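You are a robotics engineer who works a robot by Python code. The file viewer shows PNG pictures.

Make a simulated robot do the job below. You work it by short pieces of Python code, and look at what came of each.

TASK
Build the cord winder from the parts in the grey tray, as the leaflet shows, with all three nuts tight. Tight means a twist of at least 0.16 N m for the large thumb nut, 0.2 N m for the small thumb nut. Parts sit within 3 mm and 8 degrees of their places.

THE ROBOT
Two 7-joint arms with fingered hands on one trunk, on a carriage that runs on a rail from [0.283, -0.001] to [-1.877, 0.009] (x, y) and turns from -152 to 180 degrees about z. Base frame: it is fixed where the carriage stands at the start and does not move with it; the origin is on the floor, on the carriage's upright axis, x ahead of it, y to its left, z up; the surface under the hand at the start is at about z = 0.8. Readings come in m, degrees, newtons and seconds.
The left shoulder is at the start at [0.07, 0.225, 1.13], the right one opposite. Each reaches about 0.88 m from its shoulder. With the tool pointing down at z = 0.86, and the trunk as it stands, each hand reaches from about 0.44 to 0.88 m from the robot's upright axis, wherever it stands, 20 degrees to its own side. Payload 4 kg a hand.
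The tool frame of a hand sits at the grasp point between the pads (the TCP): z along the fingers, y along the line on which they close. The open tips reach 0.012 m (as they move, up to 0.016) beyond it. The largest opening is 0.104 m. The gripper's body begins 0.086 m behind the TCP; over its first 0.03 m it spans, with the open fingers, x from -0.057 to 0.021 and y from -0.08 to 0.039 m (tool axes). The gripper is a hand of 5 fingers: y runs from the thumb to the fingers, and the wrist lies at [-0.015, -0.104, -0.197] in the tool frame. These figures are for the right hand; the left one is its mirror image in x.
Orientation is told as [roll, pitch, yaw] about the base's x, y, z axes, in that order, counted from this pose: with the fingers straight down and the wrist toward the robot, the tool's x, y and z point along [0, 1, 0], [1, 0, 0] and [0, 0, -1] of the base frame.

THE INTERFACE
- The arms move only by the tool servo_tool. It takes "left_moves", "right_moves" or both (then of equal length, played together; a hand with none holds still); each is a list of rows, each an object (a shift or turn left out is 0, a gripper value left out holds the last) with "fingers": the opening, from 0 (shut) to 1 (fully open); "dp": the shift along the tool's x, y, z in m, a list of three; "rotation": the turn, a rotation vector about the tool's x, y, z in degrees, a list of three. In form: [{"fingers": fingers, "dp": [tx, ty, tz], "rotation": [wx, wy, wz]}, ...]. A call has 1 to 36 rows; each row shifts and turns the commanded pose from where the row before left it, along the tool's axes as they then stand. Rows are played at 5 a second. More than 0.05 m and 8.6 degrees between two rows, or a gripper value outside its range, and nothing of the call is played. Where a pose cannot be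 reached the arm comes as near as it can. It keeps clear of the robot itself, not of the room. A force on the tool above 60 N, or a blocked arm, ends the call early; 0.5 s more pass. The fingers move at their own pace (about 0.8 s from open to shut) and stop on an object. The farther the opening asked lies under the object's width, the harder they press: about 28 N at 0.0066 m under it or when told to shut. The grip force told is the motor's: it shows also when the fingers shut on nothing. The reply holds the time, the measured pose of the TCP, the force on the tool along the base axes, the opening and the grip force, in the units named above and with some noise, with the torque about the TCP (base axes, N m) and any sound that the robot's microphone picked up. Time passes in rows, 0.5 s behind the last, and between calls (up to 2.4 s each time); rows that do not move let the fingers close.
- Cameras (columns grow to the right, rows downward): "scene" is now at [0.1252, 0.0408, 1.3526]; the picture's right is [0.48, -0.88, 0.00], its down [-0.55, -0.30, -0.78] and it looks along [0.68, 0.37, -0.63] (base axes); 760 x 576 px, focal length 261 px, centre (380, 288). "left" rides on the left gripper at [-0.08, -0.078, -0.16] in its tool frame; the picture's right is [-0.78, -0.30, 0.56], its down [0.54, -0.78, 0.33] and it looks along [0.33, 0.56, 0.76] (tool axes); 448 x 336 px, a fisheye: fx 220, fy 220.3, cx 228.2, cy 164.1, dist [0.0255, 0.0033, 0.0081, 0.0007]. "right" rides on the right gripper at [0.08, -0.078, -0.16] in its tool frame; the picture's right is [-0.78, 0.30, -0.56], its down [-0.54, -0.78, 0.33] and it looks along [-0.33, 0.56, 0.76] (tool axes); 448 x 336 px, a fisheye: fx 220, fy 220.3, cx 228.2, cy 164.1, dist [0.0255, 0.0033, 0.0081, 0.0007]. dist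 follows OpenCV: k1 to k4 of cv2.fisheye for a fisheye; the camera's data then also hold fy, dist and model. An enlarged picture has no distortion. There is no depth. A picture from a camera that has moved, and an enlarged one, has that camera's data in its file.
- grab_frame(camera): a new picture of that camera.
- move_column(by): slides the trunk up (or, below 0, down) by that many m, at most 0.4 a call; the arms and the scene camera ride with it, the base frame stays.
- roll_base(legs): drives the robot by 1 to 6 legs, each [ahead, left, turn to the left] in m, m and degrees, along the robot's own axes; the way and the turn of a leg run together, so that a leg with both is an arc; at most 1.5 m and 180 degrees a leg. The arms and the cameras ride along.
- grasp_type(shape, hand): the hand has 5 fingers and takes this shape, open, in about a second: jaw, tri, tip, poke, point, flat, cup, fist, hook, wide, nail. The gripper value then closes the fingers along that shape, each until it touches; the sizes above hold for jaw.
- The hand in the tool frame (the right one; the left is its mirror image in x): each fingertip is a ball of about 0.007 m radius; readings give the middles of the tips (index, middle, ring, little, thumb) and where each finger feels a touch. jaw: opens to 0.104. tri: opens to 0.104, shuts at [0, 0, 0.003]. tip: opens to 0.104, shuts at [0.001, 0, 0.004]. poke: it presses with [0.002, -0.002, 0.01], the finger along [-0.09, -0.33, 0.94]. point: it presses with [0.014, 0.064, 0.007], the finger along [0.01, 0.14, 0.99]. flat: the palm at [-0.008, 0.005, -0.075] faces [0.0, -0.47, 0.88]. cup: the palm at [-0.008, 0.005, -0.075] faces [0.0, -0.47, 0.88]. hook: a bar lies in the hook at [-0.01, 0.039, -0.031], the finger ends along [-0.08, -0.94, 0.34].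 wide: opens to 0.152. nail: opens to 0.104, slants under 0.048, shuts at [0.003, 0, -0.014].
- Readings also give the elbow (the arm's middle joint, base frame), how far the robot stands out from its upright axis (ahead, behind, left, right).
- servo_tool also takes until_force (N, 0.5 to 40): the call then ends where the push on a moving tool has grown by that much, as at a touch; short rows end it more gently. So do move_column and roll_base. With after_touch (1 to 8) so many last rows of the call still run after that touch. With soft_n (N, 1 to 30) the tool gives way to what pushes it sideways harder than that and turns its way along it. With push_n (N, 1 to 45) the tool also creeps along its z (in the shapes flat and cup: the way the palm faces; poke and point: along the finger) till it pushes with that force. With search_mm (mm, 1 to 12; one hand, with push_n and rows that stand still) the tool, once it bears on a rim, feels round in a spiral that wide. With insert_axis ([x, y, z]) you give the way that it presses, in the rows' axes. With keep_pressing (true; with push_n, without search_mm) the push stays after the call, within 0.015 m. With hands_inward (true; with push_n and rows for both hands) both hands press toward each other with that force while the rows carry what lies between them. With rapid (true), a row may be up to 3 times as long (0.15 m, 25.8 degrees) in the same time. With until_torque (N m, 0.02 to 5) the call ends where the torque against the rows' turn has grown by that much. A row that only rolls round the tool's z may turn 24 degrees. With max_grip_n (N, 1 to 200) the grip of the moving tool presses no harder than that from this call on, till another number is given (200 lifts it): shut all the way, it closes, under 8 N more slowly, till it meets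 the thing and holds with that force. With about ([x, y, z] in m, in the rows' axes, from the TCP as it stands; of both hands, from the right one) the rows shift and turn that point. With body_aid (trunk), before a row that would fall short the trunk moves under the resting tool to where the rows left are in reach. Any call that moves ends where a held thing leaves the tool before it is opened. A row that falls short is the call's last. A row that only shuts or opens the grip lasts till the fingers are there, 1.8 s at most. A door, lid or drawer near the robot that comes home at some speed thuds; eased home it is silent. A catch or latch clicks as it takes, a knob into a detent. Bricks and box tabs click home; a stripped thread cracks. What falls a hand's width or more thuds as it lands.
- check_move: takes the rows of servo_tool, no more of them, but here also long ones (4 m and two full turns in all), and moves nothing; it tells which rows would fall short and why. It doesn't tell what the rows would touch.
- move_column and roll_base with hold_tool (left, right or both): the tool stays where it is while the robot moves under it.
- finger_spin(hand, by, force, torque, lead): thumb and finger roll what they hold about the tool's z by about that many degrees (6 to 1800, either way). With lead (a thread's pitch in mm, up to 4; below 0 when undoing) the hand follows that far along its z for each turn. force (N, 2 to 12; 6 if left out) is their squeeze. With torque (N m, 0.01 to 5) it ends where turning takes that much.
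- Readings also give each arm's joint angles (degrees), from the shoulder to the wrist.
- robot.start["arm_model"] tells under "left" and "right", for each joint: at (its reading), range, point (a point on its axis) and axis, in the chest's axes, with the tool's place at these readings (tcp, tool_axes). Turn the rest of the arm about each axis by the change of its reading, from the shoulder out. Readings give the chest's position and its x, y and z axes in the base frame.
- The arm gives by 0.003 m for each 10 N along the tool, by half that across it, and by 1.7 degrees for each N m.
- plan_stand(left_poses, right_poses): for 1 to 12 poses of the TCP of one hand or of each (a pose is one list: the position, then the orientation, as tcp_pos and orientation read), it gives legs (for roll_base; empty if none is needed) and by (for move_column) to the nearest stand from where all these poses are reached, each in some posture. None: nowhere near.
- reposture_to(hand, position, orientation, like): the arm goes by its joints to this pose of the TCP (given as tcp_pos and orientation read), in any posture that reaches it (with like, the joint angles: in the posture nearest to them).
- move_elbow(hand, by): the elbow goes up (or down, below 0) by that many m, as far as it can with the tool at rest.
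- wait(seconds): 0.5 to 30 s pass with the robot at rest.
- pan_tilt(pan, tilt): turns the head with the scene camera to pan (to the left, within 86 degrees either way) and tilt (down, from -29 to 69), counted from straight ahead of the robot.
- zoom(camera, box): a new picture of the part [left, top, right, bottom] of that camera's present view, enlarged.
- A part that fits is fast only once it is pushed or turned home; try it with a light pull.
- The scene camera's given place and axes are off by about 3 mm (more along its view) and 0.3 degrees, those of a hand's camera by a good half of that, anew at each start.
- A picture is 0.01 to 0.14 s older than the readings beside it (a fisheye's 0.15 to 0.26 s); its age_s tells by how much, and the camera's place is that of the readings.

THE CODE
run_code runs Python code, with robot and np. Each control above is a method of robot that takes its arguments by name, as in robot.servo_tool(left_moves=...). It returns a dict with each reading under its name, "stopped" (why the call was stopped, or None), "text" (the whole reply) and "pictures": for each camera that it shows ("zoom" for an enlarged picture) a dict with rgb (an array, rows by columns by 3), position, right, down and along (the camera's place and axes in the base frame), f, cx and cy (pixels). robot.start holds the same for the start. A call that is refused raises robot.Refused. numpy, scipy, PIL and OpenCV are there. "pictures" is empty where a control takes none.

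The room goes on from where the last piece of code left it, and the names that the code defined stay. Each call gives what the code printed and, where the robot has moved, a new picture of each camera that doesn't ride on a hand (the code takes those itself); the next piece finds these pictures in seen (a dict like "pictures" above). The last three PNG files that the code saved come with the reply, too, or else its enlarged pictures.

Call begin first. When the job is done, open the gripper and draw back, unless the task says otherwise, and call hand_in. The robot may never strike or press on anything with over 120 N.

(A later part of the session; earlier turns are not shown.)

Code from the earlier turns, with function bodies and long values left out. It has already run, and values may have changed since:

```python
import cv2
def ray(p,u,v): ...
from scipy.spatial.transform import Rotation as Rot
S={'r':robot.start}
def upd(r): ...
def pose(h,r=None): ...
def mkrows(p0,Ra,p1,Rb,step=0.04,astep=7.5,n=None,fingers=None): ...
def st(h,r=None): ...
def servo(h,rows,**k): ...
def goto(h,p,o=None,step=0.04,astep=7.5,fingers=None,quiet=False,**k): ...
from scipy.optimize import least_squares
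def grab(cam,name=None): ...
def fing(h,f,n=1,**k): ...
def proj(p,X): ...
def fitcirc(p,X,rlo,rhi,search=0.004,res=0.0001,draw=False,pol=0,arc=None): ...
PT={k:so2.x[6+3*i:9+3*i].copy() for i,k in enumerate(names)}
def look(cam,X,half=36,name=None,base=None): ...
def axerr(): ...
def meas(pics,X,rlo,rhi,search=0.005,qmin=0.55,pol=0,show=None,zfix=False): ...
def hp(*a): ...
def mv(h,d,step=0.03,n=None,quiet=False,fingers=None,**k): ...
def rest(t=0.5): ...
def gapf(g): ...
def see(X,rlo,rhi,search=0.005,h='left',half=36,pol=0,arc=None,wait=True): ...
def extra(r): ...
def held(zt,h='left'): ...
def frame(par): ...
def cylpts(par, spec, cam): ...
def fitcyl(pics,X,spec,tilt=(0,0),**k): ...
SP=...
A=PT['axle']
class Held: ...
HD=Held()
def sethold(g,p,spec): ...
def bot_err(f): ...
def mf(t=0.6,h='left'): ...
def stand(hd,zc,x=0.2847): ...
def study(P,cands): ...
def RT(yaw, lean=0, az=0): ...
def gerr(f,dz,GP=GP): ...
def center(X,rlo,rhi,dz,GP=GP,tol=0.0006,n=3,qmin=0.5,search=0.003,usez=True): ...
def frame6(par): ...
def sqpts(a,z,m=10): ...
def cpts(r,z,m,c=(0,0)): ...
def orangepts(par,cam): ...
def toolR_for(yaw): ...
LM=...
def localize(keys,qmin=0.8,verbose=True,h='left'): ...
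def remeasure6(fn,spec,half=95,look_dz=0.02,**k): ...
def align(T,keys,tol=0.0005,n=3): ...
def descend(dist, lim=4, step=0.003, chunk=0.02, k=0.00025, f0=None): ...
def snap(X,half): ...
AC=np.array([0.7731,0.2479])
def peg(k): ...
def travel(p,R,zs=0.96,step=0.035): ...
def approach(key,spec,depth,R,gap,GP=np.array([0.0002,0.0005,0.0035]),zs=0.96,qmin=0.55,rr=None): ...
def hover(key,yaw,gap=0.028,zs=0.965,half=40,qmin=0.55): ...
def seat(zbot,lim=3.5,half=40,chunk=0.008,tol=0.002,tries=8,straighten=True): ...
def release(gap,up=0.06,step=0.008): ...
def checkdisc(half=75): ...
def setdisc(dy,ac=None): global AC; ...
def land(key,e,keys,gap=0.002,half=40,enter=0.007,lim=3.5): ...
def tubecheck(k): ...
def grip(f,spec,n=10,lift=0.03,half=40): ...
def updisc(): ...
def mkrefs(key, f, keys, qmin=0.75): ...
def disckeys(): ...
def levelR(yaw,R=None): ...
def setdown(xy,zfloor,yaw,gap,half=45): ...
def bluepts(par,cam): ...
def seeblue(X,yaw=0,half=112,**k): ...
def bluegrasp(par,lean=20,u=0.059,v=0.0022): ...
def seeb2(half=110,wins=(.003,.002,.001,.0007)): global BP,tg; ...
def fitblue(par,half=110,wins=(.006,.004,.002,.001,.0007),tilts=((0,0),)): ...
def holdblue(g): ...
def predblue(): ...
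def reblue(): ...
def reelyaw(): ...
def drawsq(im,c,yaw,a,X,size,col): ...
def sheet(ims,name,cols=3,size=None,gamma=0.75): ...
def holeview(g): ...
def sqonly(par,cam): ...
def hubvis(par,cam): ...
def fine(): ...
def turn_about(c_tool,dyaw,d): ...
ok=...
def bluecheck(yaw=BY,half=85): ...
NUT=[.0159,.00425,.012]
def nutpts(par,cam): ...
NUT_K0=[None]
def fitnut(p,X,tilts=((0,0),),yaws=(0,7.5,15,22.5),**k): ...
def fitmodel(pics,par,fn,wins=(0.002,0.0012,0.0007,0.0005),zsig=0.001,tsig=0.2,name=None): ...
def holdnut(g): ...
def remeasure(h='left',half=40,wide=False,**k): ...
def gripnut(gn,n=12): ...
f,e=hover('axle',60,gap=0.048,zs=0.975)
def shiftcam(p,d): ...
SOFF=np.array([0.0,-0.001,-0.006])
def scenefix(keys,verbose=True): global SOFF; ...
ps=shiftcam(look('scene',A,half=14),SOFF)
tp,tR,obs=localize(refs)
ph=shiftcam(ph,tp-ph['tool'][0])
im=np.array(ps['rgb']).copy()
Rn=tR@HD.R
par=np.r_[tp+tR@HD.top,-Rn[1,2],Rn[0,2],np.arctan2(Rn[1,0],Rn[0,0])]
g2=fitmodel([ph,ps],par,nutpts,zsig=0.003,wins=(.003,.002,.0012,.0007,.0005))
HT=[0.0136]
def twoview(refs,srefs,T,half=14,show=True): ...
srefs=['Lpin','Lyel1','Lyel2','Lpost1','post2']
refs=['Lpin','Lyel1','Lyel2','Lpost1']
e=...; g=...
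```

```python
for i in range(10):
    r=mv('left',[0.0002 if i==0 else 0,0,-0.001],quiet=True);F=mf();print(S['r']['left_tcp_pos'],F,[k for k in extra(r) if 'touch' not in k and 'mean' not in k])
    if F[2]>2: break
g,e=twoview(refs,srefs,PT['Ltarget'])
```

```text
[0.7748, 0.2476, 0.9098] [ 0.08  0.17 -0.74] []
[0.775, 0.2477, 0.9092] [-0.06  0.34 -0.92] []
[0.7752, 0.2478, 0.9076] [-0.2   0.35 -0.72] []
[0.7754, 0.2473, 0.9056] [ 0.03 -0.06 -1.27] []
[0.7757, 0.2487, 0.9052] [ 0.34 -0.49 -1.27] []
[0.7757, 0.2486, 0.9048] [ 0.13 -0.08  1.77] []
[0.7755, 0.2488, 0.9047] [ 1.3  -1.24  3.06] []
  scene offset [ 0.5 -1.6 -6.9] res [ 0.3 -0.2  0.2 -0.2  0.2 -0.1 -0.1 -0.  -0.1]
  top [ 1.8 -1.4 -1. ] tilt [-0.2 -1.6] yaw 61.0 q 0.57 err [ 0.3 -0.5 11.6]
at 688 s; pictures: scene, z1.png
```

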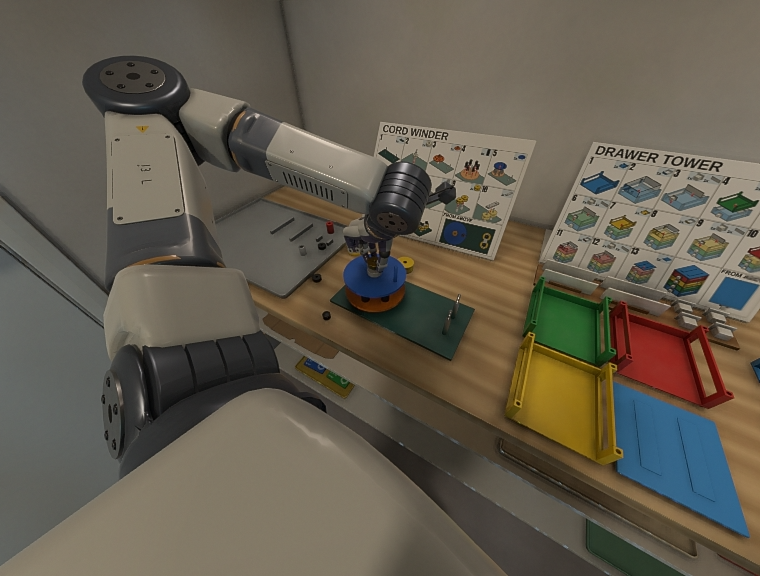

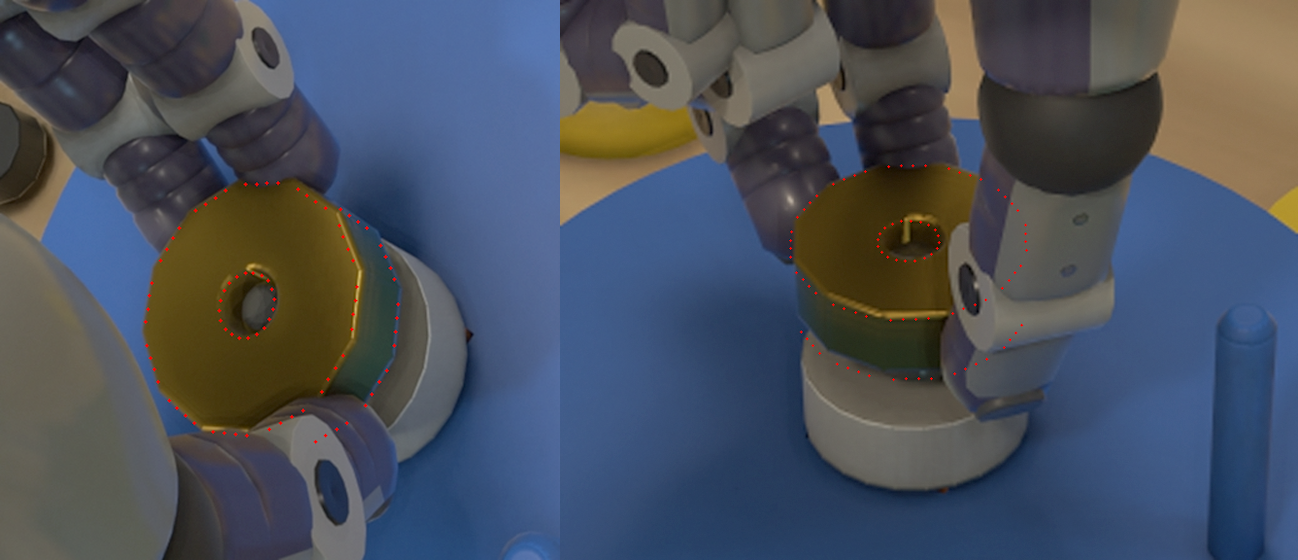

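```python
def wristturn(deg,c_tool,lead=0.00125,n=None,**k):
    # clockwise seen from above = positive deg
    p0,R=pose('left');c=p0+R@c_tool;n=n or int(np.ceil(abs(deg)/5));rows=[];p=p0;Rc=R
    for i in range(1,n+1):
        Ri=Rot.from_euler('z',-deg*i/n,degrees=True).as_matrix()@R;pi=c-Ri@c_tool-[0,0,lead*deg*i/n/360]
        rows+=mkrows(p,Rc,pi,Ri,n=1);p,Rc=pi,Ri
    return servo('left',rows,**k)
cen=(HD.top+HD.bot)/2
for i in range(4):
    r=wristturn(25,cen,until_torque=0.15);F=mf();print(r['stopped'],S['r']['left_tcp_pos'],S['r']['left_orientation'],F,r['left_ft_torque'],[k for k in extra(r) if 'touch' not in k and 'mean' not in k])
    d=np.r_[np.clip(F[:2]*0.0003,-.001,.001),np.clip((F[2]-2.5)*0.0003,-.001,.001)]
    if np.linalg.norm(d)>0.0003: mv('left',d,quiet=True)
    if r['stopped']: break
g,e=twoview(refs,srefs,PT['Ltarget'])
```

```text
None [0.7754, 0.2478, 0.9052] [-1.8, -2.4, 35.5] [-0.08  0.48  0.3 ] [-0.01, 0.04, 0.03] []
None [0.7759, 0.2463, 0.9041] [-1.6, -2.5, 10.3] [-0.22 -0.12  2.54] [0.01, 0.05, 0.04] []
None [0.7734, 0.2451, 0.9044] [-1.9, -2.7, -14.7] [0.2  0.92 2.79] [0.04, 0.04, 0.03] []
None [0.7738, 0.2453, 0.9044] [-1.7, -2.3, -39.4] [-1.61  0.18  4.48] [0.06, 0.02, 0.02] []
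  scene offset [ 0.5 -1.6 -6.9] res [ 0.3 -0.2  0.2 -0.2  0.3 -0.1 -0.  -0.  -0. ]
  top [ 1.9 -1.3 -1.2] tilt [-1.5  0.4] yaw -38.5 q 0.49 err [-0.7  0.4 12.6]
at 697 s; pictures: scene, z1.png
```

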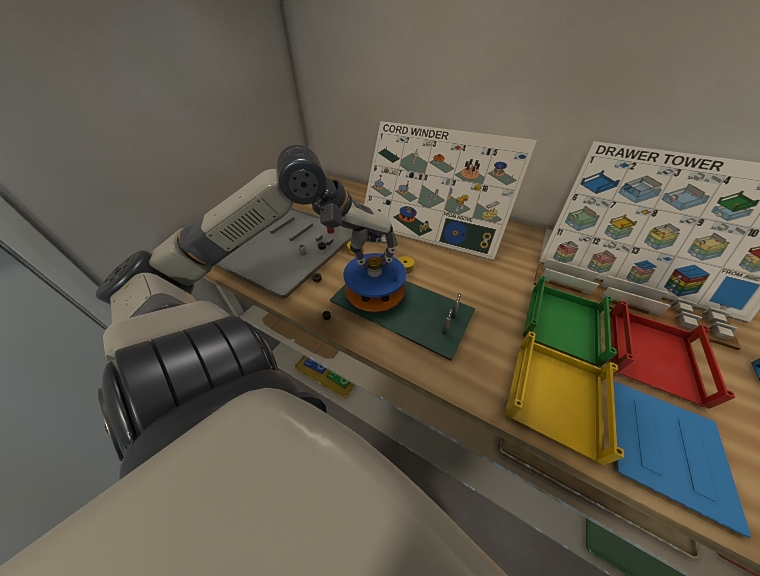

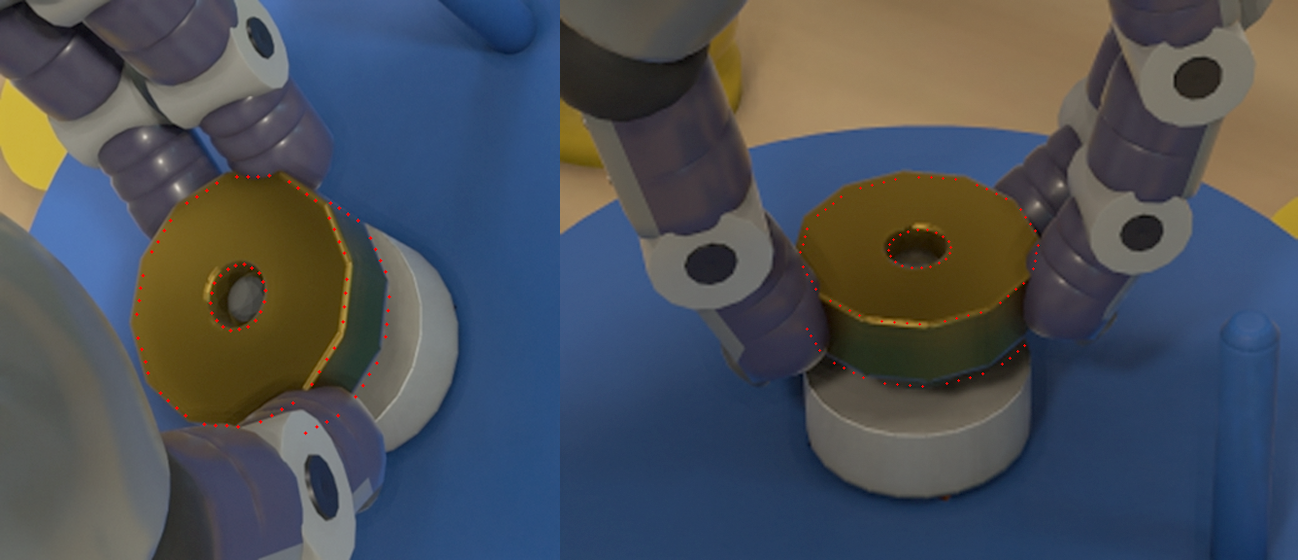

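```python
up=0
for i in range(5):
    mv('left',[0,0,0.0007],quiet=True);up+=0.0007;F=mf();print(S['r']['left_tcp_pos'],F)
    if F[2]<-2.2: break
mv('left',[0,0,-0.0007],quiet=True);print(mf())
```

```text
[0.7721, 0.2455, 0.9047] [ 1.09 -1.25  2.77]
[0.7722, 0.2454, 0.9049] [ 1.2  -0.05  0.65]
[0.7724, 0.2455, 0.905] [ 0.54 -0.25  0.34]
[0.7716, 0.2456, 0.905] [ 1.13 -1.89 -2.33]
[ 1.27 -1.99 -2.21]
at 702 s; pictures: scene
```

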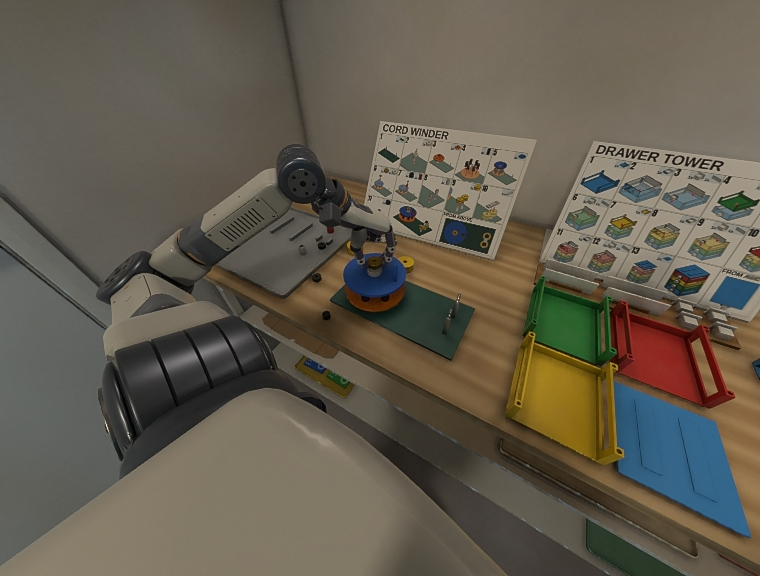

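```python
mv('left',[0.0003,-0.0005,-0.0007],quiet=True);print(mf())
release(0.046,up=0.06);HD.nut=False
goto('left',[A[0],A[1],0.97],RT(0))
upd(robot.grasp_type(shape='tip',hand='left'));r=fing('left',gapf(0.046));print(r['left_finger_gap'],r['left_fingertips'])
goto('left',[A[0],A[1],0.93],RT(0),step=0.012)
GPt=np.array([0,0,0.0035])
def seenut(X,zsig=0.0003,yaws=(0,7.5,15,22.5),wins=(.003,.002,.0012,.0007,.0005)):
    rest();p=look('left',X,half=36);g=fitnut(p,X,yaws=yaws,zsig=zsig,tsig=0.005,wins=wins);tp,tR=p['tool'];g['e']=g['C']-(tp+tR@GPt)
    print('  nut',g['C'].round(4),'yaw',np.degrees(g['par'][5]).round(1),'q',round(g['q'],2),'rel',(g['e']*1000).round(1));return g
NX=np.array([A[0],A[1],0.906])
g=seenut(NX);e=g['e'];mv('left',[e[0],e[1],e[2]-0.004],step=0.004,until_force=3)
for i in range(3):
    g=seenut(NX);e=g['e']
    if np.hypot(*e[:2])<0.0005: break
    mv('left',[e[0],e[1],0],quiet=True)
sheet(g['ims']+[look('scene',A,20)],'z1.png',size=560)
```

```text
[ 0.06 -1.24 -0.33]
 opened 0.0467 None
left t=709.4 p=[0.7725, 0.2478, 0.9698] o=[-0.3, -0.1, -0.2] F=[0.5, 0.2, -0.3] T=[-0.02, 0.0, 0.0] gap=0.0467 ff=0.1 stop=None
0.0457 [[-0.0001, 0.0294, 0.0034], [0.0093, -0.0043, -0.0473], [0.0245, -0.0065, -0.0549], [0.0364, -0.0091, -0.062], [0.0002, -0.0312, 0.0021]]
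left t=713.4 p=[0.7716, 0.2478, 0.9308] o=[0.2, 0.1, 0.1] F=[-0.7, -0.5, -0.8] T=[0.0, -0.02, -0.03] gap=0.045 ff=0.1 stop=None
  nut [0.7741 0.2479 0.9062] yaw -6.0 q 0.81 rel [  2.4   0.5 -21.5]
left t=715.7 p=[0.773, 0.2492, 0.9046] o=[0.2, 0.2, 0.1] F=[-0.4, 0.1, 0.4] T=[0.0, 0.01, 0.04] gap=0.045 ff=0.1 stop=None
  nut [0.7734 0.248  0.9061] yaw 23.2 q 0.77 rel [ 0.  -0.7  4.7]
  nut [0.773  0.2478 0.9061] yaw 23.2 q 0.8 rel [-0.8 -0.   4.8]
  nut [0.773  0.2479 0.9061] yaw 23.6 q 0.78 rel [-0.8 -0.   4.9]
at 718 s; pictures: scene, z1.png
```

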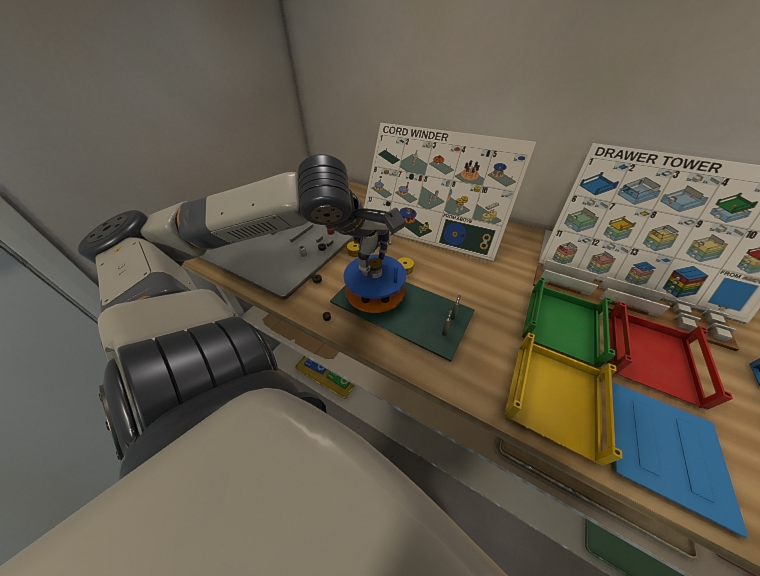

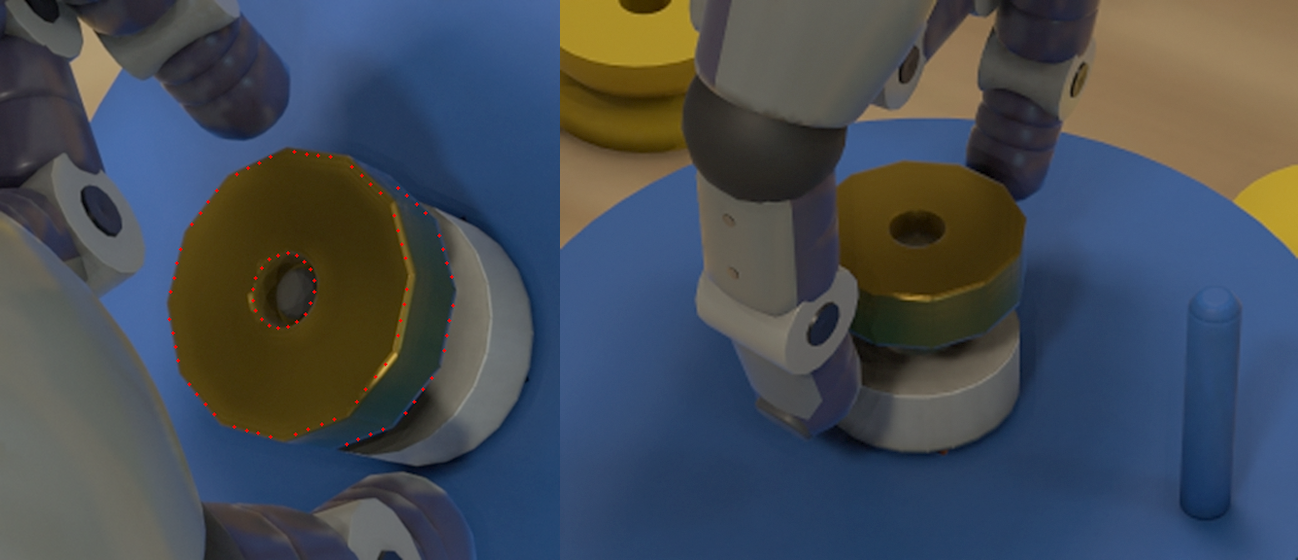

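```python
r=upd(robot.finger_spin(hand='left',by=360,force=6,torque=0.1,lead=1.25));print(st('left'));print(extra(r))
def nutz(X,rr):
    # height of the nut's top from where its bore appears, with the nut held on the known stud axis
    rest();p=look('left',X,half=36);g=fitnut(p,X,zsig=0.0003,tsig=0.005,wins=(.003,.002,.0012,.0007,.0005));return g,p
g,p=nutz(NX-[0,0,0.001],None);print(g['C'].round(4),g['q'])
sheet(g['ims']+[look('scene',A,20)],'z1.png',size=560)
```

```text
left t=743.1 p=[0.7728, 0.2471, 0.9035] o=[0.2, 0.2, 0.1] F=[-0.3, 0.3, 0.3] T=[-0.01, -0.01, -0.02] gap=0.0398 ff=0.0 stop=None
{'left_mean force': [0.76, 0.02, -0.19], 'right_mean force': [-0.01, -0.11, -0.09], 'fingers rolled': 358.0, 'strokes': 11}
[0.7739 0.2472 0.9051] 0.7386363636363636
at 744 s; pictures: scene, z1.png
```

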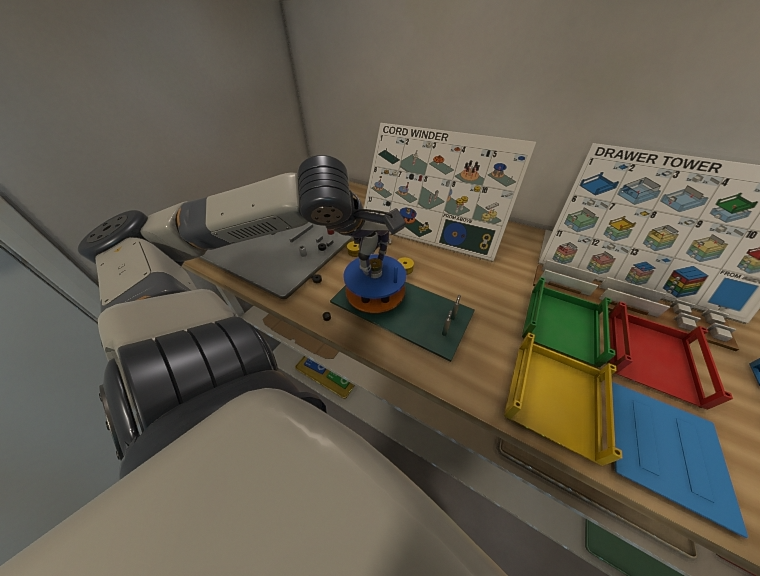

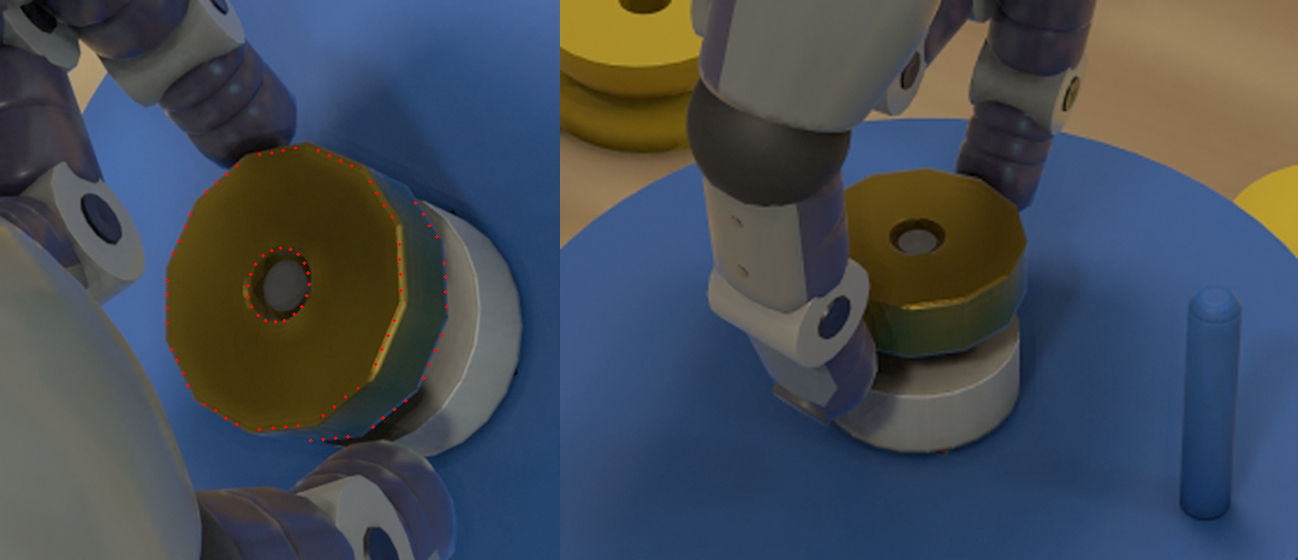

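```python
ims=[]
for i in range(3):
    r=upd(robot.finger_spin(hand='left',by=360,force=6,torque=0.1,lead=1.6));print(st('left'));print(extra(r))
    ims.append(look('scene',A,14))
    if r['stopped'] or r.get('fingers rolled',0)<330: break
sheet(ims,'z1.png',size=450);print(r['text'][-600:])
```

```text
left t=770.2 p=[0.7725, 0.2475, 0.9018] o=[0.2, 0.2, 0.1] F=[0.9, -0.7, -0.4] T=[0.03, 0.0, 0.02] gap=0.0348 ff=0.0 stop=None
{'left_mean force': [0.53, 0.29, 0.19], 'right_mean force': [-0.06, -0.05, 0.0], 'fingers rolled': 360.0, 'strokes': 12}
left t=794.6 p=[0.7705, 0.2466, 0.9005] o=[0.2, 0.2, 0.1] F=[0.0, 0.4, 0.0] T=[-0.04, 0.02, 0.0] gap=0.0335 ff=0.1 stop=None
{'left_mean force': [1.48, 0.03, 0.13], 'right_mean force': [0.1, 0.02, 0.09], 'fingers rolled': 359.0, 'strokes': 11}
left t=801.6 p=[0.7733, 0.247, 0.8989] o=[0.2, 0.2, 0.1] F=[-0.1, -0.6, 0.3] T=[0.02, -0.01, -0.05] gap=0.0307 ff=0.1 stop=the twist at the wrist rose to the torque asked for
{'left_mean force': [0.37, -0.09, -0.02], 'right_mean force': [-0.11, -0.09, -0.27], 'fingers rolled': 72.0, 'strokes': 2}
], [-0.0108, 0.0579, 0.004], [-0.0275, 0.06, 0.0], [-0.043, 0.0568, -0.0185], [-0.0003, -0.0587, 0.0018]]
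right_joint angles: [107.1, 38.2, -72.1, 109.8, -103.0, 100.0, -112.0]
right_elbow: [0.4939, -0.4974, 1.1438]
trunk travel left (down, up): [-0.547, 0.393]
robot x, y, heading: [0.2809, -0.0008, -15.7]
stands out: [0.594, 2.328, 0.636, 0.75]
chest position: [0.2816, -0.001, 1.055]
chest axes: [[0.9633, -0.2685, -0.0001], [0.2685, 0.9633, -0.0001], [0.0001, 0.0001, 1.0]]
head pan, tilt: [45.1, 45.0]
fingers rolled: 72.0
strokes: 2
stopped: the twist at the wrist rose to the torque asked for
at 802 s; pictures: scene, z1.png
```

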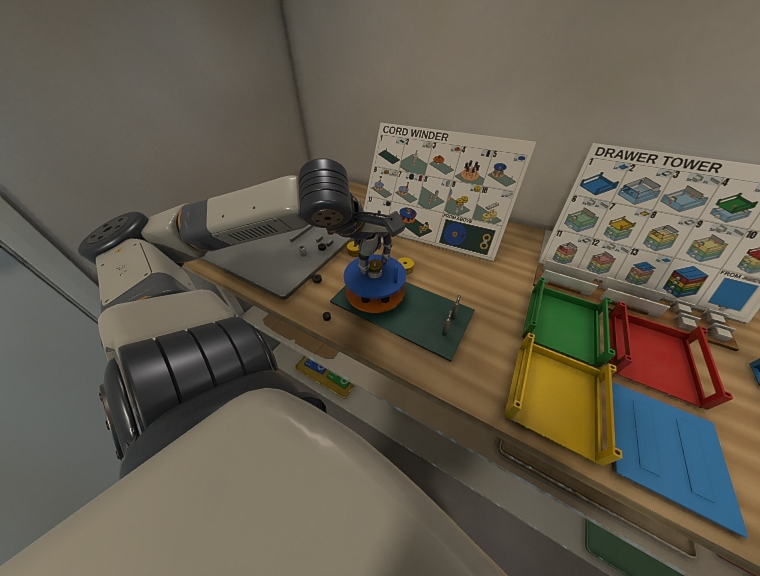

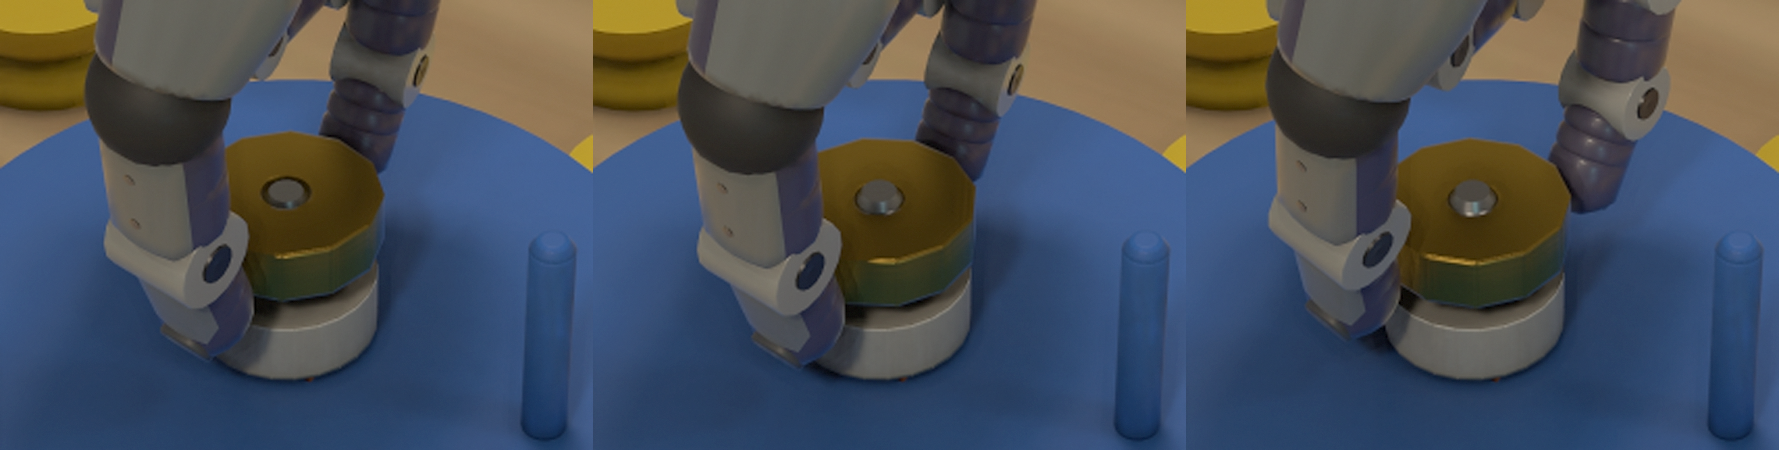

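```python
fing('left',gapf(0.046));mv('left',[0,0,0.02],step=0.004,until_force=4,quiet=True);mv('left',[0,0,0.045],quiet=True)
upd(robot.grasp_type(shape='tri',hand='left'));fing('left',gapf(0.046))
goto('left',[A[0],A[1],0.93],RT(40),step=0.012)
GPt=np.array([0.0003,0.0003,0.0035]);NX=np.array([A[0],A[1],0.9015])
g=seenut(NX);e=g['e'];mv('left',[e[0],e[1],e[2]-0.005],step=0.004,until_force=3)
for i in range(3):
    g=seenut(NX);e=g['e']
    if np.hypot(*e[:2])<0.0005: break
    mv('left',[e[0],e[1],0],quiet=True)
def tq(n=4):
    T=[];F=[]
    for i in range(n): r=rest(0.5);T.append(r['left_ft_torque']);F.append(r['left_mean force'])
    return np.mean(T,0),np.mean(F,0)
print('free',tq(8))
cen=g['p']['tool'][1].T@(g['C']-[0,0,0.005]-g['p']['tool'][0]);y0=np.degrees(g['par'][5])
r=fing('left',0,max_grip_n=20);rest(0.8);print(st('left'),S['r'].get('left_touch'),tq())
sheet(g['ims']+[look('scene',A,20)],'z1.png',size=560)
```

```text
left t=809.1 p=[0.7739, 0.2488, 0.9278] o=[-0.2, 0.0, 39.8] F=[0.9, 0.1, 0.5] T=[0.01, 0.0, -0.01] gap=0.0459 ff=0.1 stop=None
  nut [0.7736 0.2476 0.9016] yaw 17.2 q 0.81 rel [  0.1  -1.9 -23.7]
left t=811.7 p=[0.7745, 0.2478, 0.9003] o=[-0.2, 0.1, 39.6] F=[0.4, -0.2, 0.8] T=[-0.02, 0.01, 0.03] gap=0.0459 ff=0.2 stop=None
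  nut [0.7745 0.249  0.9016] yaw 17.0 q 0.74 rel [0.  0.4 4.1]
free (array([0.00625, 0.00375, 0.0025 ]), array([ 0.04375,  0.06125, -0.125  ]))
left t=818.6 p=[0.7748, 0.2478, 0.9001] o=[-0.2, 0.0, 39.6] F=[0.2, -0.4, -0.9] T=[0.0, -0.01, -0.03] gap=0.025 ff=16.2 stop=None [[-0.0055, 0.016, 0.0036], [0.0069, 0.0152, 0.0047], None, None, [-0.0003, -0.0155, 0.003]] (array([-0.01  , -0.0025, -0.045 ]), array([ 0.7075, -0.195 ,  0.1525]))
at 821 s; pictures: scene, z1.png
```

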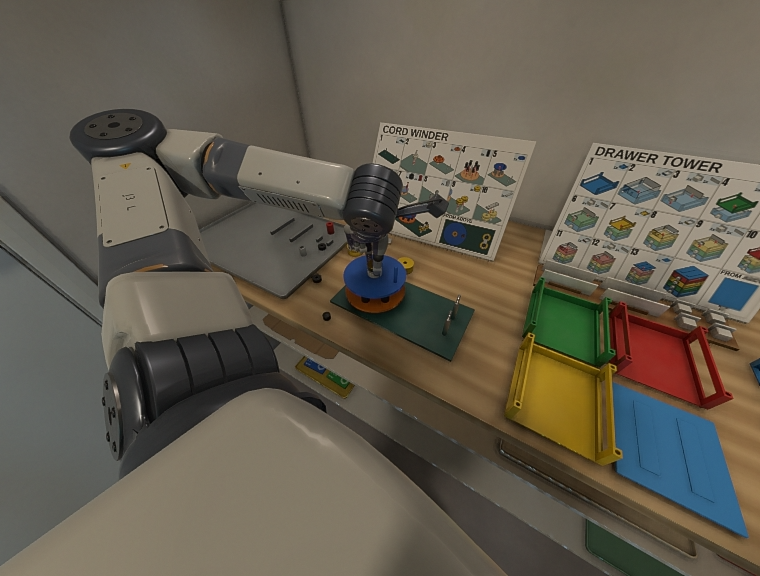

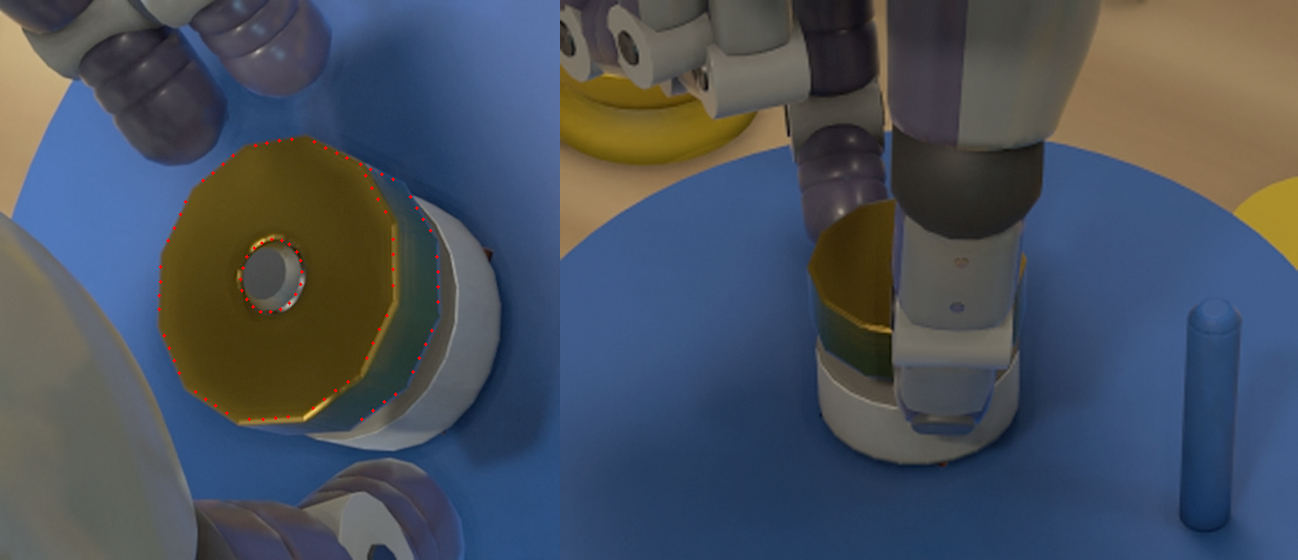

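```python
def nutyaw(X,y):
    p=look('left',X,half=36);g=fitnut(p,X,yaws=(y,y-3),zsig=0.0003,tsig=0.005);return np.degrees(g['par'][5]),g
def postpos():
    b=grab('left');o=[]
    for k in ('post1','post2','yel2'):
        p=look('left',PT[k],base=b)
        if p is not None:
            f=fitcirc(p,PT[k],*LM[k],search=0.004)
            if f['q']>0.7: o.append((k,((f['C']-PT[k])[:2]*1000).round(1)))
    return o
def tighten(X,cen,y,target,step=3,maxn=20):
    for i in range(maxn):
        r=wristturn(step,cen,n=2,lead=0.0015);T,F=tq(3);y,g=nutyaw(X,y)
        snd=[f'{k}={v}' for k,v in extra(r).items() if 'touch' not in k and 'mean' not in k]
        print(' hand',S['r']['left_orientation'][2],'nut',round(y,1),round(g['q'],2),'Tz',T[2].round(3),'F',F.round(1),'grip',S['r']['left_finger_force'],snd)
        if T[2]>=target or snd: break
        d=np.r_[np.clip(F[:2]*0.0002,-.001,.001),np.clip(F[2]*0.0002,-.001,.001)]
        if np.linalg.norm(F)>2.5: mv('left',d,quiet=True)
    return y,g
print(postpos())
y,g=tighten(NX,cen,y0,0.22,maxn=12);print(tq(6),postpos())
sheet(g['ims']+[look('scene',A,20)],'z1.png',size=560)
```

```text
[('yel2', array([0.9, 0.1]))]
 hand 36.9 nut 17.0 0.74 Tz -0.027 F [ 0.   0.5 -0.3] grip 14.1 []
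 hand 34.0 nut 17.4 0.73 Tz 0.033 F [ 0.1 -1.2  0.1] grip 18.3 []
 hand 31.2 nut 16.2 0.73 Tz 0.08 F [-1.9 -3.   0.1] grip 19.8 []
 hand 28.4 nut 15.6 0.76 Tz 0.157 F [-0.1 -2.6  0.1] grip 19.8 []
 hand 25.2 nut 14.0 0.77 Tz 0.207 F [ 0.6 -3.4  0.4] grip 20.1 []
 hand 22.3 nut 12.6 0.72 Tz 0.21 F [-0.  -2.   0.2] grip 19.9 []
 hand 19.1 nut 12.7 0.75 Tz 0.24 F [-0.3 -2.5 -0. ] grip 20.4 []
(array([ 0.00166667, -0.02666667,  0.24      ]), array([-0.05333333, -3.15833333,  0.12166667])) [('post1', array([ 0.7, -0.4])), ('yel2', array([ 0.8, -0.7]))]
at 841 s; pictures: scene, z1.png
```

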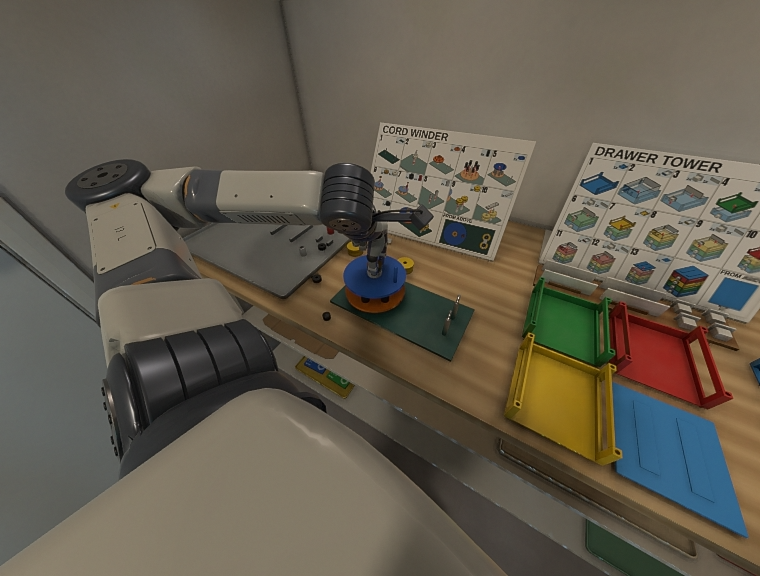

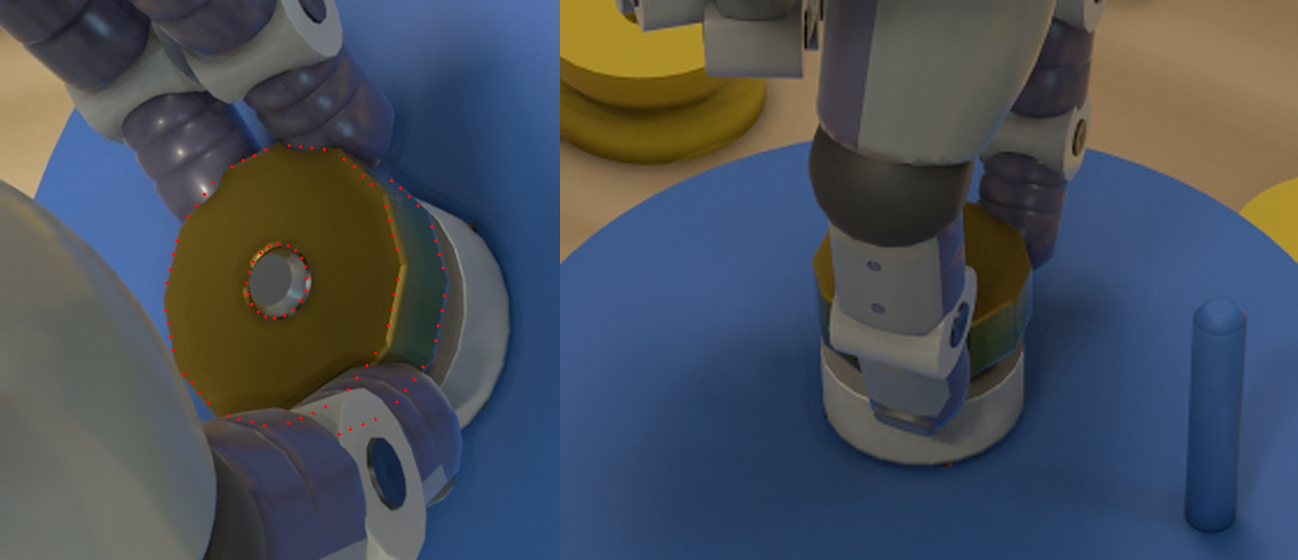

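```python
wristturn(-4,cen,n=2,lead=0);release(0.046,up=0.07)
travel([0.79,0.31,0.98],RT(0),zs=0.97)
g=bluecheck();tp,tR,obs=localize(['post1','post2','yel1','yel2','pin'])
sheet(g['ims']+[look('scene',[AC[0],AC[1],0.87],35)],'z3.png',size=500)
HD.nut=False
PT['red'][2]=0.8345
f=approach('red',SP['red'],0.008,RT(10),0.038,zs=0.96)
g=grip(f,SP['red'])
```

```text
opened 0.0461 None
 travel [0.7906, 0.3118, 0.9817] [0.1, 0.3, 0.2] [-11.7, 79.3, 45.2, 127.0, 74.4, -96.8, 41.2] elbow [0.5031, 0.521, 1.0038]
 blue [0.7723 0.248  0.8739] [-0.2 -0.5 -1.3] 0.73
    yel1 [-0.7  0.5] 0.75
    yel2 [-0.7  0.5] 0.99
    pin [-1.2  0.5] 1.0
   shift [ 0.89 -0.45 -0.02] [-0.03  0.03  0.04] 2
 travel [0.938, 0.5049, 0.8825] [-0.1, 0.1, 9.9] [-19.2, 87.1, 27.1, 82.9, 74.9, -62.1, 19.1] elbow [0.5172, 0.5207, 1.0402]
 seen [0.9383 0.5062 0.8345] [ -0.3   1.8 -52.9] 0.9
 seen [  0.4  -0.4 -22.5] 0.94
  err [ 0.3  0.7 -1.3] q 0.89
  err [-0.8 -0.2 -0.6] q 0.88
  err [-0.1  0.2 -0.4] q 0.89
 grip 0.0106 9.3 [[-0.0049, 0.0081, 0.0042], [0.0061, 0.0075, 0.0039], None, None, [-0.0015, -0.0119, 0.0029]]
 lifted 0.0106 9.9 [[-0.0059, 0.0067, 0.0044], [0.0069, 0.0075, 0.0044], None, None, [0.0002, -0.0106, 0.0032]]
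held top [ 0.75 -0.44 -4.86] bot [ 0.19 -1.41 25.12] tilt(world) [-1.5  1.7] q 0.81
at 865 s; pictures: scene, z3.png, z1.png, z0.png
```

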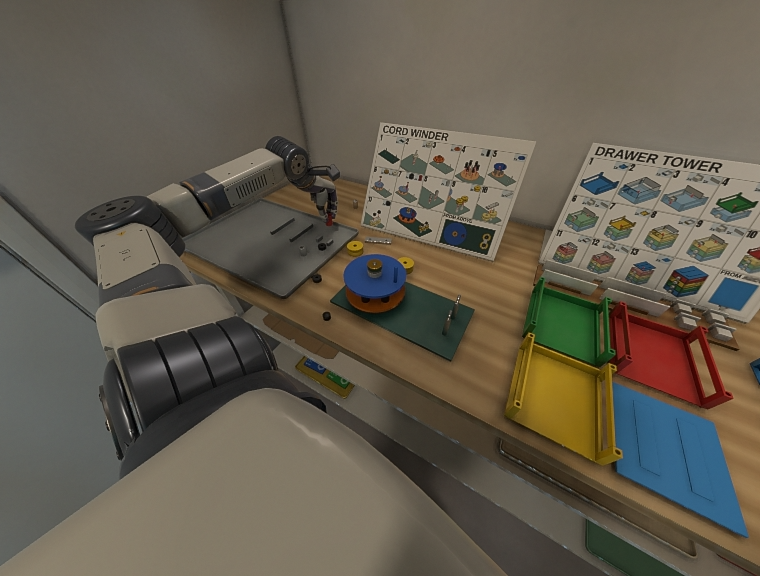

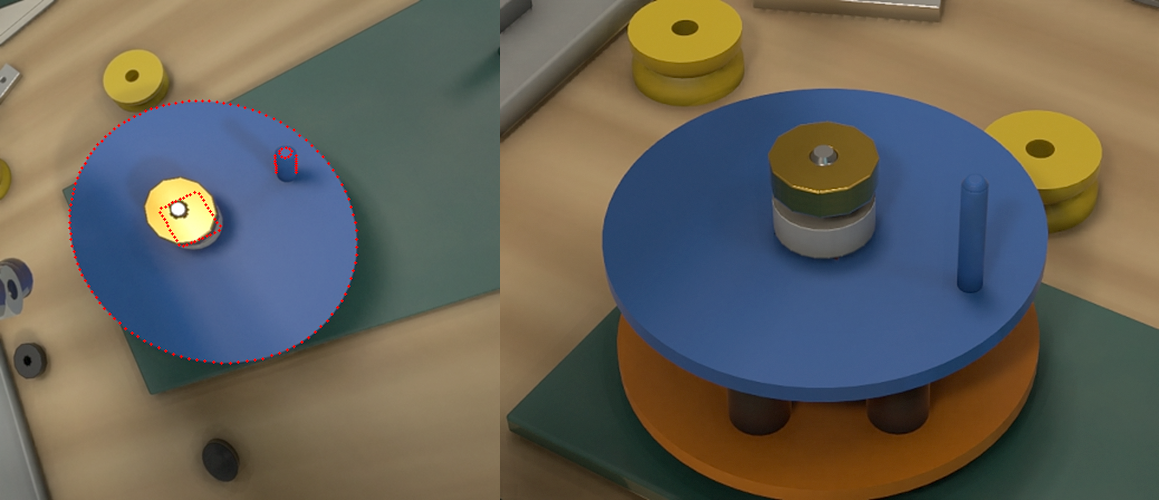

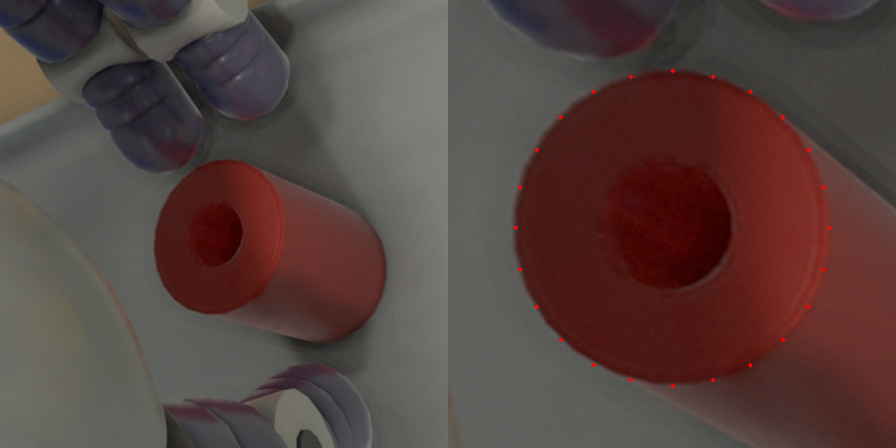

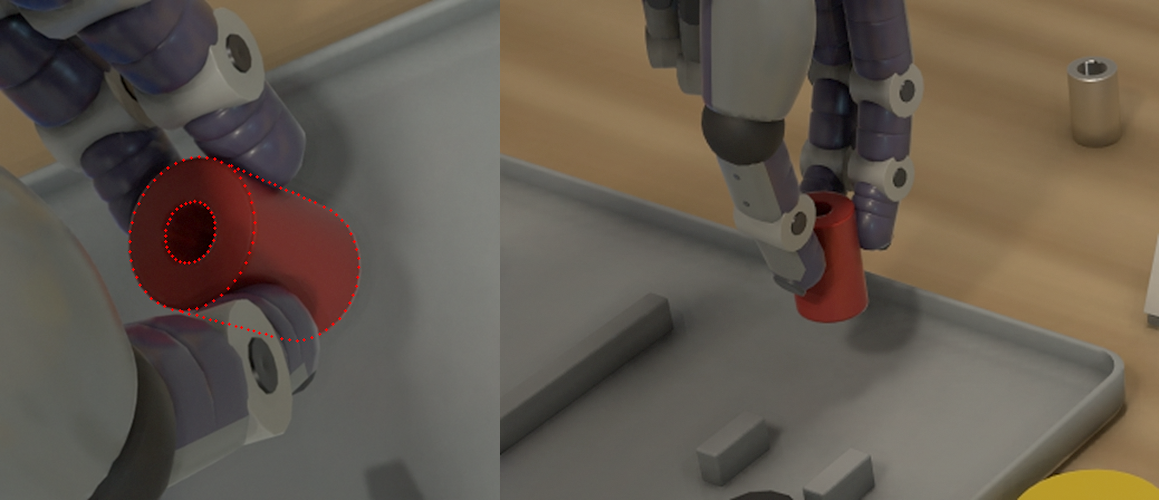

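```python
f,e=hover('pin',0,gap=0.03,zs=0.98)
assert f['q']>0.6 and np.hypot(*e[:2])<0.004
refs=mkrefs('pin',f,['axle','yel1','yel2','post1','post2'])
ok=land('Ltarget',e,refs,enter=0.008);print(ok)
assert ok
zb=seat(0.8745,chunk=0.01)
```

```text
travel [0.7722, 0.1959, 0.9717] [1.3, -1.8, 0.2] [-18.5, 103.5, 40.1, 137.8, 77.0, -82.6, 72.0] elbow [0.5403, 0.5022, 1.1351]
held top [-0.55 -0.59 -5.18] bot [-0.38 -2.31 24.77] tilt(world) [1.6 1.5] q 0.87
held top [-0.46 -0.46 -5.1 ] bot [-0.23 -2.14 24.86] tilt(world) [ 0.1 -0.2] q 0.89
 target [-0.3 -0.   0. ] err [ -0.9   0.8 -30.5] q 0.5
Traceback (most recent call last):
  File "code104", line 2, in <module>
    assert f['q']>0.6 and np.hypot(*e[:2])<0.004
           ^^^^^^^^^^^^^^^^^^^^^^^^^^^^^^^^^^^^^
AssertionError
at 872 s; pictures: scene, z1.png
```

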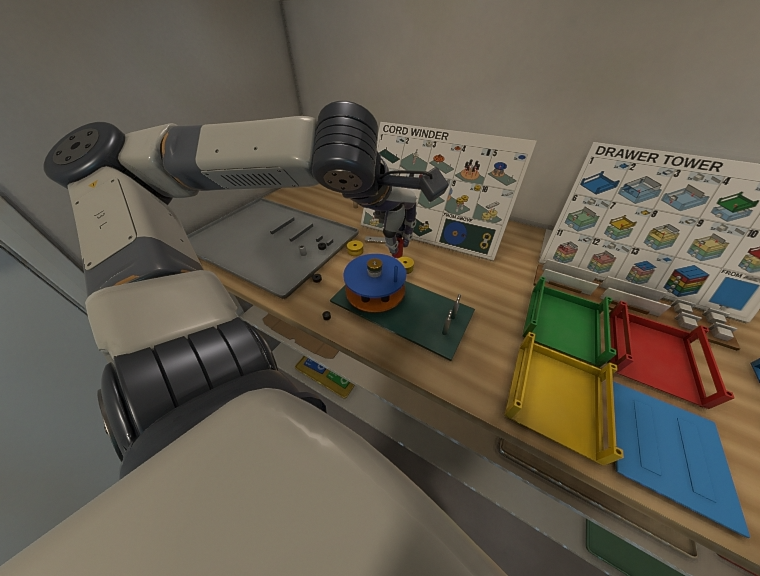

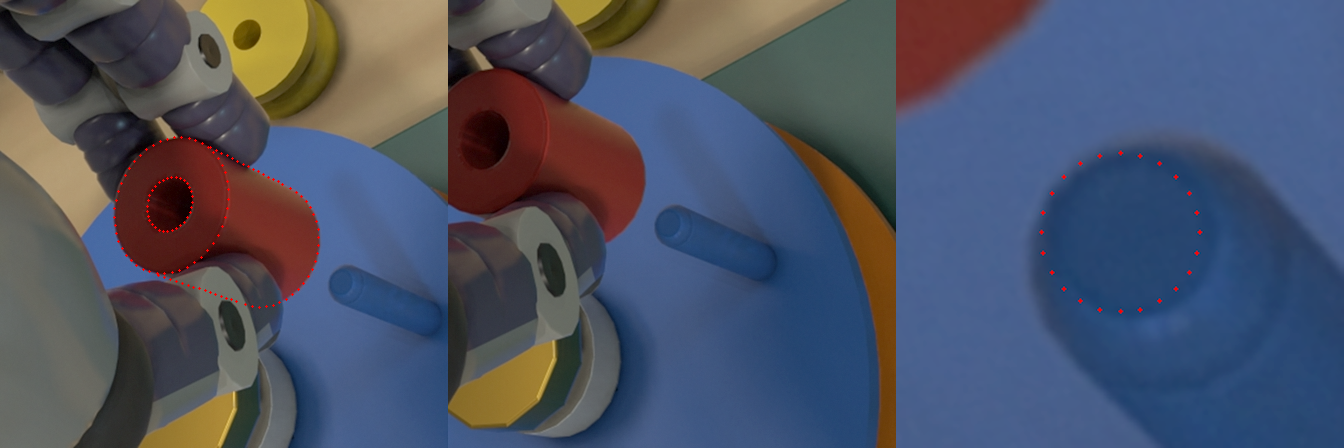

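```python
f['C']=f['C']+[-0.0001,-0.00025,0];e=bot_err(f)
refs=mkrefs('pin',f,['axle','yel1','yel2','post1','post2'])
ok=land('Ltarget',e,refs,enter=0.008);print(ok)
assert ok
zb=seat(0.8745,chunk=0.01)
```

```text
refs [('Lpost1', array([ 0.1, -0.6])), ('Lpost2', array([ 0.1, -0.6]))]
held top [-0.63 -0.55 -5.29] bot [-0.48 -2.45 24.65] tilt(world) [-0.1  0.3] q 0.84
  align err [-0.6  0.6 -1.7] 2
  align err [ 0.1 -0.3 -2.5] 2
  bottom 0.9062 F [-0.06 -0.64 -0.09] 
held top [ 1.   -0.32 -5.37] bot [ 0.14 -2.35 24.55] tilt(world) [-2.   0.6] q 0.82
True
held top [ 1.06 -0.2  -5.31] bot [ 0.21 -2.25 24.61] tilt(world) [-2.   0.6] q 0.86
  bottom 0.8961 F [ 0.06 -0.1  -0.18] 
held top [ 0.37 -0.76 -5.58] bot [-0.29 -2.55 24.36] tilt(world) [-1.6  0.1] q 0.86
  bottom 0.8883 F [0.29 0.05 0.06] 
held top [-0.03 -0.9  -5.59] bot [-0.2  -2.68 24.36] tilt(world) [-0.7  0.1] q 0.87
  bottom 0.8775 F [-0.24  0.19  0.07] 
held top [-0.02 -1.   -5.64] bot [-0.21 -2.7  24.32] tilt(world) [-0.8 -0. ] q 0.82
  bottom 0.874 F [-0.35 -0.53  2.73] 
held top [-0.05 -0.68 -5.76] bot [ 0.04 -2.87 24.16] tilt(world) [-0.2  0.9] q 0.81
at 887 s; pictures: scene, z2.png, z1.png
```

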